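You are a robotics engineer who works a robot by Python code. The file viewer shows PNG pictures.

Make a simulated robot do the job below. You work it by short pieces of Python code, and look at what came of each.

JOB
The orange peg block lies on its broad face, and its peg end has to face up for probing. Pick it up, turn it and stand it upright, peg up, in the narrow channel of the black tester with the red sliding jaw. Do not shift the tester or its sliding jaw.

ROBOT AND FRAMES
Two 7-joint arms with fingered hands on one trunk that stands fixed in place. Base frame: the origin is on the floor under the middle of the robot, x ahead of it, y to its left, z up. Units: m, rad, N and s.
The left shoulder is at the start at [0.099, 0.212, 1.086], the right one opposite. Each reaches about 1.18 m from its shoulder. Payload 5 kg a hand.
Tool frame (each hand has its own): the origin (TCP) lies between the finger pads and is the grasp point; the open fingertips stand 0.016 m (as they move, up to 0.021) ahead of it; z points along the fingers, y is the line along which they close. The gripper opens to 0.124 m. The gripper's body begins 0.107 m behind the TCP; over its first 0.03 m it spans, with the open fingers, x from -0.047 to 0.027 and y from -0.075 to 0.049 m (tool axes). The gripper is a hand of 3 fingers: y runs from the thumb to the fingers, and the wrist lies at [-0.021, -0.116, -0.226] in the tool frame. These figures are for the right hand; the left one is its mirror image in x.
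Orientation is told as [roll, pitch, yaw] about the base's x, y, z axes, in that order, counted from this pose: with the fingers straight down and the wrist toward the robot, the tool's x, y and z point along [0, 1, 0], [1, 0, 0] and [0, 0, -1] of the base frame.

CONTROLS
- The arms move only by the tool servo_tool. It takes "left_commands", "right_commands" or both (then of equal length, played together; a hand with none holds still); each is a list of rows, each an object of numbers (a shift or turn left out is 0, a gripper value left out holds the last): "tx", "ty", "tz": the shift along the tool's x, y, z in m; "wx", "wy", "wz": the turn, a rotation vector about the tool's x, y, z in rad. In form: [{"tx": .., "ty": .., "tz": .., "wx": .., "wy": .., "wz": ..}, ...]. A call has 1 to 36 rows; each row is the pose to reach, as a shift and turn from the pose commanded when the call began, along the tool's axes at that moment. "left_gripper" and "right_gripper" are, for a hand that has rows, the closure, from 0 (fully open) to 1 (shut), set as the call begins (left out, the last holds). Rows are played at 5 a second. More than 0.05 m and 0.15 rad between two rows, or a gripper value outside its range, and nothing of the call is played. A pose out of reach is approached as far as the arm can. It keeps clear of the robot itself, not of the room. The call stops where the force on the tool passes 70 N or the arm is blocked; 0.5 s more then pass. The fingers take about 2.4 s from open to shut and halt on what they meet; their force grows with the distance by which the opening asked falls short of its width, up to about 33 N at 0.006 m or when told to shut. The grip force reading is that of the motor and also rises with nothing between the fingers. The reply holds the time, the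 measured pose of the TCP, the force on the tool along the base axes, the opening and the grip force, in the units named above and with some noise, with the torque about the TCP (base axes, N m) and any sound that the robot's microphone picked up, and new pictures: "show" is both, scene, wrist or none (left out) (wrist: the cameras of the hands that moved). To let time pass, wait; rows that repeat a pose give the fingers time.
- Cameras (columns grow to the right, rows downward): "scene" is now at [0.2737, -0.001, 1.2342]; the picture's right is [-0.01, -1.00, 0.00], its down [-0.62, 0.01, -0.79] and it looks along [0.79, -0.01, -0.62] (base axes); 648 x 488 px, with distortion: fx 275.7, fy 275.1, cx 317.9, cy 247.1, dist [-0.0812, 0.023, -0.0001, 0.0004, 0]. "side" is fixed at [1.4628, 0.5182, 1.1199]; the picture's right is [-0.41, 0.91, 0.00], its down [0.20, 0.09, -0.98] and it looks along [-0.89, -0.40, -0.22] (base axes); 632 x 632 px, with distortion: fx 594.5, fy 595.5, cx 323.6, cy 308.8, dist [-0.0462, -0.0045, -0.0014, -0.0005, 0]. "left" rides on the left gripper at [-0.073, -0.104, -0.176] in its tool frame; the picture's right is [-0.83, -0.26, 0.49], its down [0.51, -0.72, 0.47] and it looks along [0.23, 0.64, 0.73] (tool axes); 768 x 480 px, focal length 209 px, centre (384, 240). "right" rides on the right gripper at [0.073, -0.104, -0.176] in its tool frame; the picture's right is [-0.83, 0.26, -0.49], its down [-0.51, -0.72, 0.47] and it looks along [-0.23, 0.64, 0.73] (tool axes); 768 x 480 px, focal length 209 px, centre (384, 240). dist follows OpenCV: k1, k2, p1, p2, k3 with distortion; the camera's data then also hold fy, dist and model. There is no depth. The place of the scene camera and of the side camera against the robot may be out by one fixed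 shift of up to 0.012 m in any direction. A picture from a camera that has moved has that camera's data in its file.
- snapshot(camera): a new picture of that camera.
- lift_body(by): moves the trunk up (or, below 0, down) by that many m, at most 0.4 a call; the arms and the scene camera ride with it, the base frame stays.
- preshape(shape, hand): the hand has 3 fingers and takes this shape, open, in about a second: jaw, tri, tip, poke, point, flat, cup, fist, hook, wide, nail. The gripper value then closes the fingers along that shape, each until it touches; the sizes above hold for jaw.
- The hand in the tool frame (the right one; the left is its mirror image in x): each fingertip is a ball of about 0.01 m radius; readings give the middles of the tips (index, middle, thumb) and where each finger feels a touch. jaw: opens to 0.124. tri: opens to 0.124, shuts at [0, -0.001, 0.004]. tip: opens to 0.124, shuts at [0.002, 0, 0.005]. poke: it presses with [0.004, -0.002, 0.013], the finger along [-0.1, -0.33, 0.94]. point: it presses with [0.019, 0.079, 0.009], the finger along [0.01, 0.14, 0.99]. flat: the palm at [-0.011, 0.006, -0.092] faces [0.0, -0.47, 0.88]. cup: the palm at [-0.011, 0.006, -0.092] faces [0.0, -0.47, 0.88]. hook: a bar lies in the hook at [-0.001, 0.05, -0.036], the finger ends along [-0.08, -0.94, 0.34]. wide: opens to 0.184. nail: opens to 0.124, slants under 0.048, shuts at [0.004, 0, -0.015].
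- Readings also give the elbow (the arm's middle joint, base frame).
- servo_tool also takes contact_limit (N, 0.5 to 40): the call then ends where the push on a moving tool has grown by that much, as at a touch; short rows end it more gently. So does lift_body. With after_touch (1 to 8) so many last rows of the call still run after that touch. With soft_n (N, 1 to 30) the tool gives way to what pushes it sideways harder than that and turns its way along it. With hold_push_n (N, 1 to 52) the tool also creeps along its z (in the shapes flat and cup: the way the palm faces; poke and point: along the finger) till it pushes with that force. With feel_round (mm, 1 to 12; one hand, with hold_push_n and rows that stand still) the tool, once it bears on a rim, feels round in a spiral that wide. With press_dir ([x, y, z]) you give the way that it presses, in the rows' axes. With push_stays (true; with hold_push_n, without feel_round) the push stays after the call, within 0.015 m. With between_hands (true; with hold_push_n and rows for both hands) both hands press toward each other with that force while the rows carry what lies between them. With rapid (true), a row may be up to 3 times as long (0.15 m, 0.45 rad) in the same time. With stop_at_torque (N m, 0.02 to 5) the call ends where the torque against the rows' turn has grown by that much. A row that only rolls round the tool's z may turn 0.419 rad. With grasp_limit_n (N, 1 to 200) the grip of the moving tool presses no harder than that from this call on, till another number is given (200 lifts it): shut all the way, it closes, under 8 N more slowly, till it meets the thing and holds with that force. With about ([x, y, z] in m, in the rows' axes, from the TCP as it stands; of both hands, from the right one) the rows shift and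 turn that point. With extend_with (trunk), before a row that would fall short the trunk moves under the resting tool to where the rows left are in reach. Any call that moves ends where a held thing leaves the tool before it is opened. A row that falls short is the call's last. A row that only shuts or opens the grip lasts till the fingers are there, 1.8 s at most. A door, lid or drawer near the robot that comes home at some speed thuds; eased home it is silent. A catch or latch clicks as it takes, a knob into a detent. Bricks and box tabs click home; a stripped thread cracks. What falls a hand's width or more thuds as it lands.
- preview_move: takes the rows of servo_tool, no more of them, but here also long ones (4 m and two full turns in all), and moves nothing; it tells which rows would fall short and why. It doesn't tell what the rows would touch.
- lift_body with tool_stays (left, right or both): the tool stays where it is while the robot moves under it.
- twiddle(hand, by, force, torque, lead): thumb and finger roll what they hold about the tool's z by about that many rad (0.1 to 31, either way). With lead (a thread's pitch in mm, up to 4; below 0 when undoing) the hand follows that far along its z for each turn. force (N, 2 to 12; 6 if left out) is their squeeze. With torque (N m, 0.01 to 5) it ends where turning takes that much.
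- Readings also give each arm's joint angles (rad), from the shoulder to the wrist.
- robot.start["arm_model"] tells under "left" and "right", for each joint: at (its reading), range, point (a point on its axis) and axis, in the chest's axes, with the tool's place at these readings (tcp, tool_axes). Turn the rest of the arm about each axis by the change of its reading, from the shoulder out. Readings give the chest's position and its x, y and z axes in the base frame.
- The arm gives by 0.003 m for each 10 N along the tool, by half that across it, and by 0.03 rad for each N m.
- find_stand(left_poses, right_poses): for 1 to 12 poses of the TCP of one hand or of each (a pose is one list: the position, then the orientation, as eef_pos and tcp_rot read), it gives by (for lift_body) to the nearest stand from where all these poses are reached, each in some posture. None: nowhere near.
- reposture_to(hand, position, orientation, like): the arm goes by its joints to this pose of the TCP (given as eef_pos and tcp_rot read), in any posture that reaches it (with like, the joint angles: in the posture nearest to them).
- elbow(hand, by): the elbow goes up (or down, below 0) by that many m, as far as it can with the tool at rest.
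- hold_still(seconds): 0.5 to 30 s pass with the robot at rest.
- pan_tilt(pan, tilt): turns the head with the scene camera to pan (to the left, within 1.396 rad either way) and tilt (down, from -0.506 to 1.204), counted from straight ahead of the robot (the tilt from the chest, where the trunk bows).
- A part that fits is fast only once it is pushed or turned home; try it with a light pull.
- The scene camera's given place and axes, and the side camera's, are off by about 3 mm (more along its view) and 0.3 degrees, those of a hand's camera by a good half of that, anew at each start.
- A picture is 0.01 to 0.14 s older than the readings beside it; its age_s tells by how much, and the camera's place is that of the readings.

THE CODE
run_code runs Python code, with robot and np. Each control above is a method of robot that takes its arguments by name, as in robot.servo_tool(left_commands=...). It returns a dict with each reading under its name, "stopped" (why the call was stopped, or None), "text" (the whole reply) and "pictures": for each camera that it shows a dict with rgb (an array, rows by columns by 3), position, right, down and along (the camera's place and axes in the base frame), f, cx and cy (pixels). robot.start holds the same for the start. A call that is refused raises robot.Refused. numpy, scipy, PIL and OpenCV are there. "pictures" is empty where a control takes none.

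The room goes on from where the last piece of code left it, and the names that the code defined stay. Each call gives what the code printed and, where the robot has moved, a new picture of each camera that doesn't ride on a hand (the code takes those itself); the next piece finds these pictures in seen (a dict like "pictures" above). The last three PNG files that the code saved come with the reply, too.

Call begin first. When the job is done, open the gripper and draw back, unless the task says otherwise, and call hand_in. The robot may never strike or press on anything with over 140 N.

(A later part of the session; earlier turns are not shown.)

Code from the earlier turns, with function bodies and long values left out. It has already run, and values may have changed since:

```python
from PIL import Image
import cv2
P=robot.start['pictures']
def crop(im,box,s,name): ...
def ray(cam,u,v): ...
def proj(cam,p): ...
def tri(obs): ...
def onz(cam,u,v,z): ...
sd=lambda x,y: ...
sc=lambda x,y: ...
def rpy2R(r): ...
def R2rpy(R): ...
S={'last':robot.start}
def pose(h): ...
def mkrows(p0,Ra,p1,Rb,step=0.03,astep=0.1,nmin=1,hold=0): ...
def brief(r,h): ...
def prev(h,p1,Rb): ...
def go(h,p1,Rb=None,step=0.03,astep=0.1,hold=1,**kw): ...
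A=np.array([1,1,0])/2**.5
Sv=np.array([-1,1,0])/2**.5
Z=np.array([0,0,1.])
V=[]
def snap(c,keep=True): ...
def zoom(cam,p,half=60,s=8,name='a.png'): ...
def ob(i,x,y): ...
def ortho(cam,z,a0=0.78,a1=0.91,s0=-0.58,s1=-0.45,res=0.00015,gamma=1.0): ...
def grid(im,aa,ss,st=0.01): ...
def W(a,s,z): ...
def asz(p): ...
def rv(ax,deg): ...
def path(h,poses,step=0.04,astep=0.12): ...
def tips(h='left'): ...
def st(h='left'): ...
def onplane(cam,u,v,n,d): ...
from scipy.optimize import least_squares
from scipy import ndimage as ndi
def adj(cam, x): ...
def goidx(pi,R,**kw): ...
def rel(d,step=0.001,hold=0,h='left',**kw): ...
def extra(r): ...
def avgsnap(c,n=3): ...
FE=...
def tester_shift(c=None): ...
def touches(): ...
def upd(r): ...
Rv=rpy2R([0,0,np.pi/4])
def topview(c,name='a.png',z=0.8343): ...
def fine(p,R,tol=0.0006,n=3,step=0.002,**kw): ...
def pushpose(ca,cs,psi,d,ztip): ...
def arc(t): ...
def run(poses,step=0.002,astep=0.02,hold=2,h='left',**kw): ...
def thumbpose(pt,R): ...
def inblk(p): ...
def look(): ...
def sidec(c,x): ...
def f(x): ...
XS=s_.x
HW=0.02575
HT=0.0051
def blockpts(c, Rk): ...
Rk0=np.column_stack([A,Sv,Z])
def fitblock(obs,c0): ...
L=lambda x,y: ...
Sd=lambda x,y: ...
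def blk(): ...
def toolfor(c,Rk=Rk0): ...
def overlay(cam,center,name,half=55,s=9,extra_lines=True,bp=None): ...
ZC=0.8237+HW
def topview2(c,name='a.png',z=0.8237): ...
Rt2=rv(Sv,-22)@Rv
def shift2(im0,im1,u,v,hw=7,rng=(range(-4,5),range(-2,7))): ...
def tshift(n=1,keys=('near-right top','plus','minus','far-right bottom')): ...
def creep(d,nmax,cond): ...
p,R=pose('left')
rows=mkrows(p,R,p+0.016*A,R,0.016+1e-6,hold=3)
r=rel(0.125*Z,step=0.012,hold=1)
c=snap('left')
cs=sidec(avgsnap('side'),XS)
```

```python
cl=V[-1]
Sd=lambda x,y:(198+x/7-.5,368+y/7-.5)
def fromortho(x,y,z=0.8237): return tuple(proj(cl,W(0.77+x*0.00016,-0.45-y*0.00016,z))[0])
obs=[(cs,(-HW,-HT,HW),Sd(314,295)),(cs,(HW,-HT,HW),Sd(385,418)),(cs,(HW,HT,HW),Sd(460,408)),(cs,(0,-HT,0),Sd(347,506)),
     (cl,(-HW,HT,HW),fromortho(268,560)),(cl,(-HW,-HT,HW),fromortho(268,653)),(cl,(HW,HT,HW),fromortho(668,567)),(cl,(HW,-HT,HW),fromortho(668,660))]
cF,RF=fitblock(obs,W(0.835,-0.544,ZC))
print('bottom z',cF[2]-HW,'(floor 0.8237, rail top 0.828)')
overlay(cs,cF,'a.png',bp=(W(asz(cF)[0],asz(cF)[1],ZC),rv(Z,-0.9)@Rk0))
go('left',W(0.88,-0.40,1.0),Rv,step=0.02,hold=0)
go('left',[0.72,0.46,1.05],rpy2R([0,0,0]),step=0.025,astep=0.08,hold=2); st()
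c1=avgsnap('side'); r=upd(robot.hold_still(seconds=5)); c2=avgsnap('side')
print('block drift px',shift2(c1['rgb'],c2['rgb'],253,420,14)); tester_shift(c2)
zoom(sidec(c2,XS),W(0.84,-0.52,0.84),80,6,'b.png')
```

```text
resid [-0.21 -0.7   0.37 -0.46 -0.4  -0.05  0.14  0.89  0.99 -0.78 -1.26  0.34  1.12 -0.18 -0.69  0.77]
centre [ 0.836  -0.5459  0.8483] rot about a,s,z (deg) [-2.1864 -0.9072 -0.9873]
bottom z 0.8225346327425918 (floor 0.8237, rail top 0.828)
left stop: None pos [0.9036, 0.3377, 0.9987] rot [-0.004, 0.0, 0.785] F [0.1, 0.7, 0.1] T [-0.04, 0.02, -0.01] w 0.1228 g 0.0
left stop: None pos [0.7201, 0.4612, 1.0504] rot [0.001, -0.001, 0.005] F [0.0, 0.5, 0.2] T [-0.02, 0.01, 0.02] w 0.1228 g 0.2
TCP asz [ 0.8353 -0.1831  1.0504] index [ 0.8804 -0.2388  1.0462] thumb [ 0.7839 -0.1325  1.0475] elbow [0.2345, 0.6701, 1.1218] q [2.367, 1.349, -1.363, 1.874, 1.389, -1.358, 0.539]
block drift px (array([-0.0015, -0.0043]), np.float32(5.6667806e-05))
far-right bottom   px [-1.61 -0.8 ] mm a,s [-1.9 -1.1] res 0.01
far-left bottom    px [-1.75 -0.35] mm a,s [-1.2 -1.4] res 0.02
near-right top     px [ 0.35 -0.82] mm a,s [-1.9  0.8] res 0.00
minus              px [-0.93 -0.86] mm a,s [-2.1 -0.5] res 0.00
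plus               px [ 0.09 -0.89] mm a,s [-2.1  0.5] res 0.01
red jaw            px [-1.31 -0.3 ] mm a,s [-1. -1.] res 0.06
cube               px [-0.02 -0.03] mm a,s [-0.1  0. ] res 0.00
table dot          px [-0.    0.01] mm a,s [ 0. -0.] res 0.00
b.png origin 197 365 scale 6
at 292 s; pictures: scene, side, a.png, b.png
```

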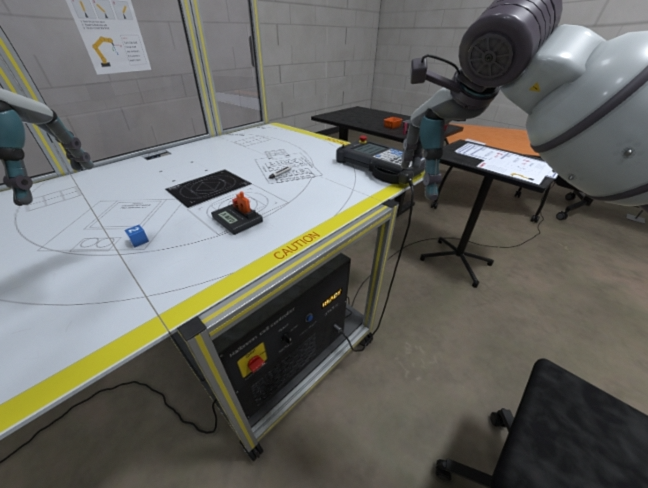

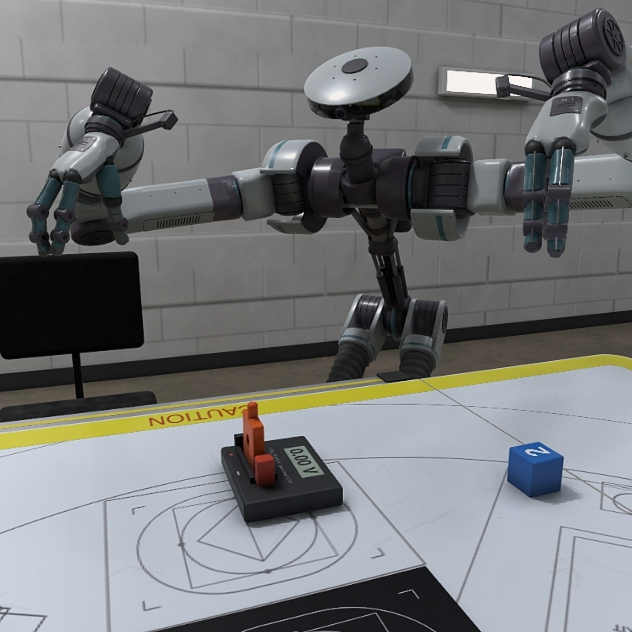

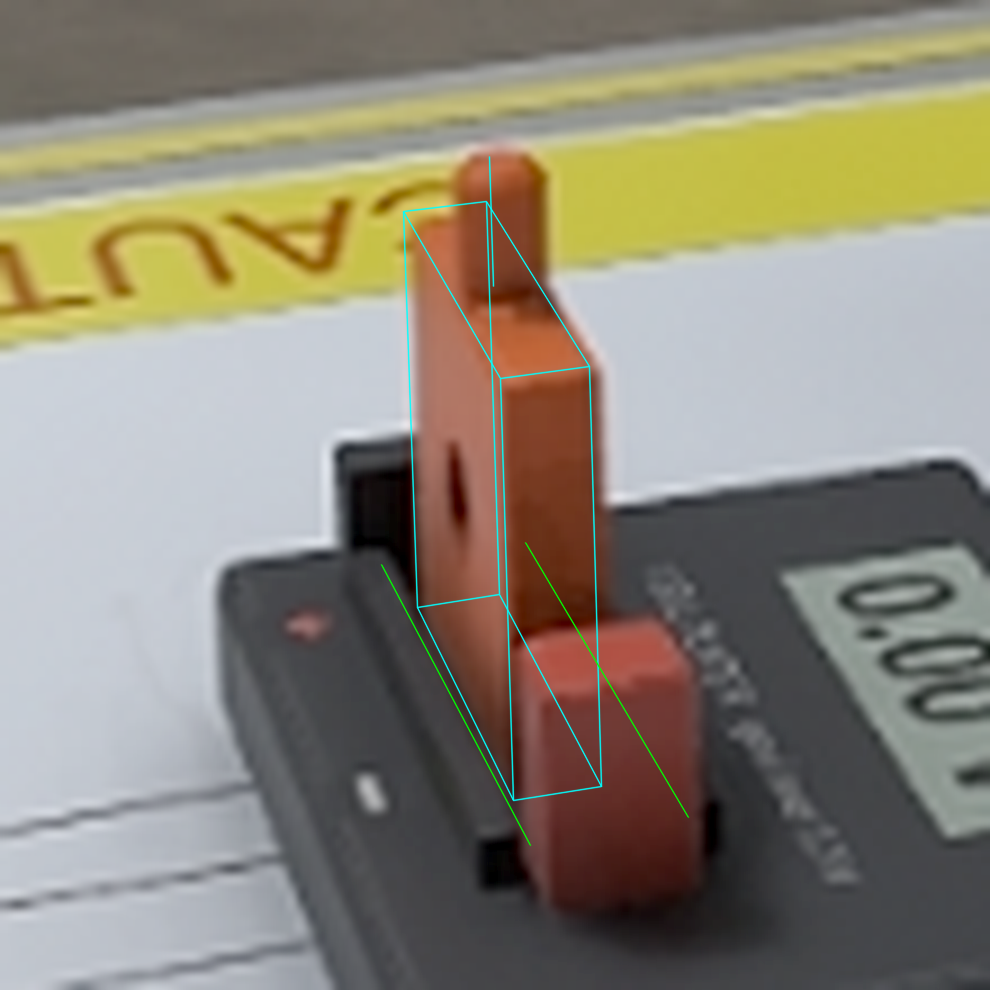

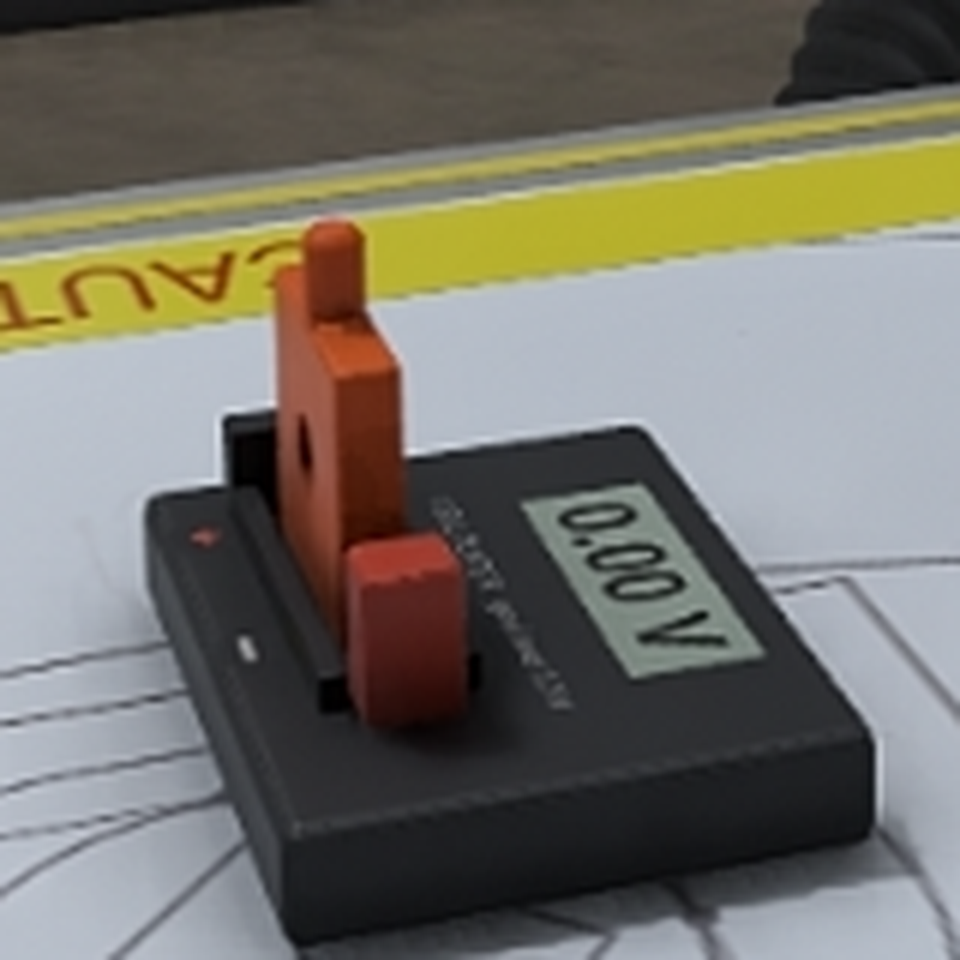

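Request:
hand_in()

```text
Handed in.
```

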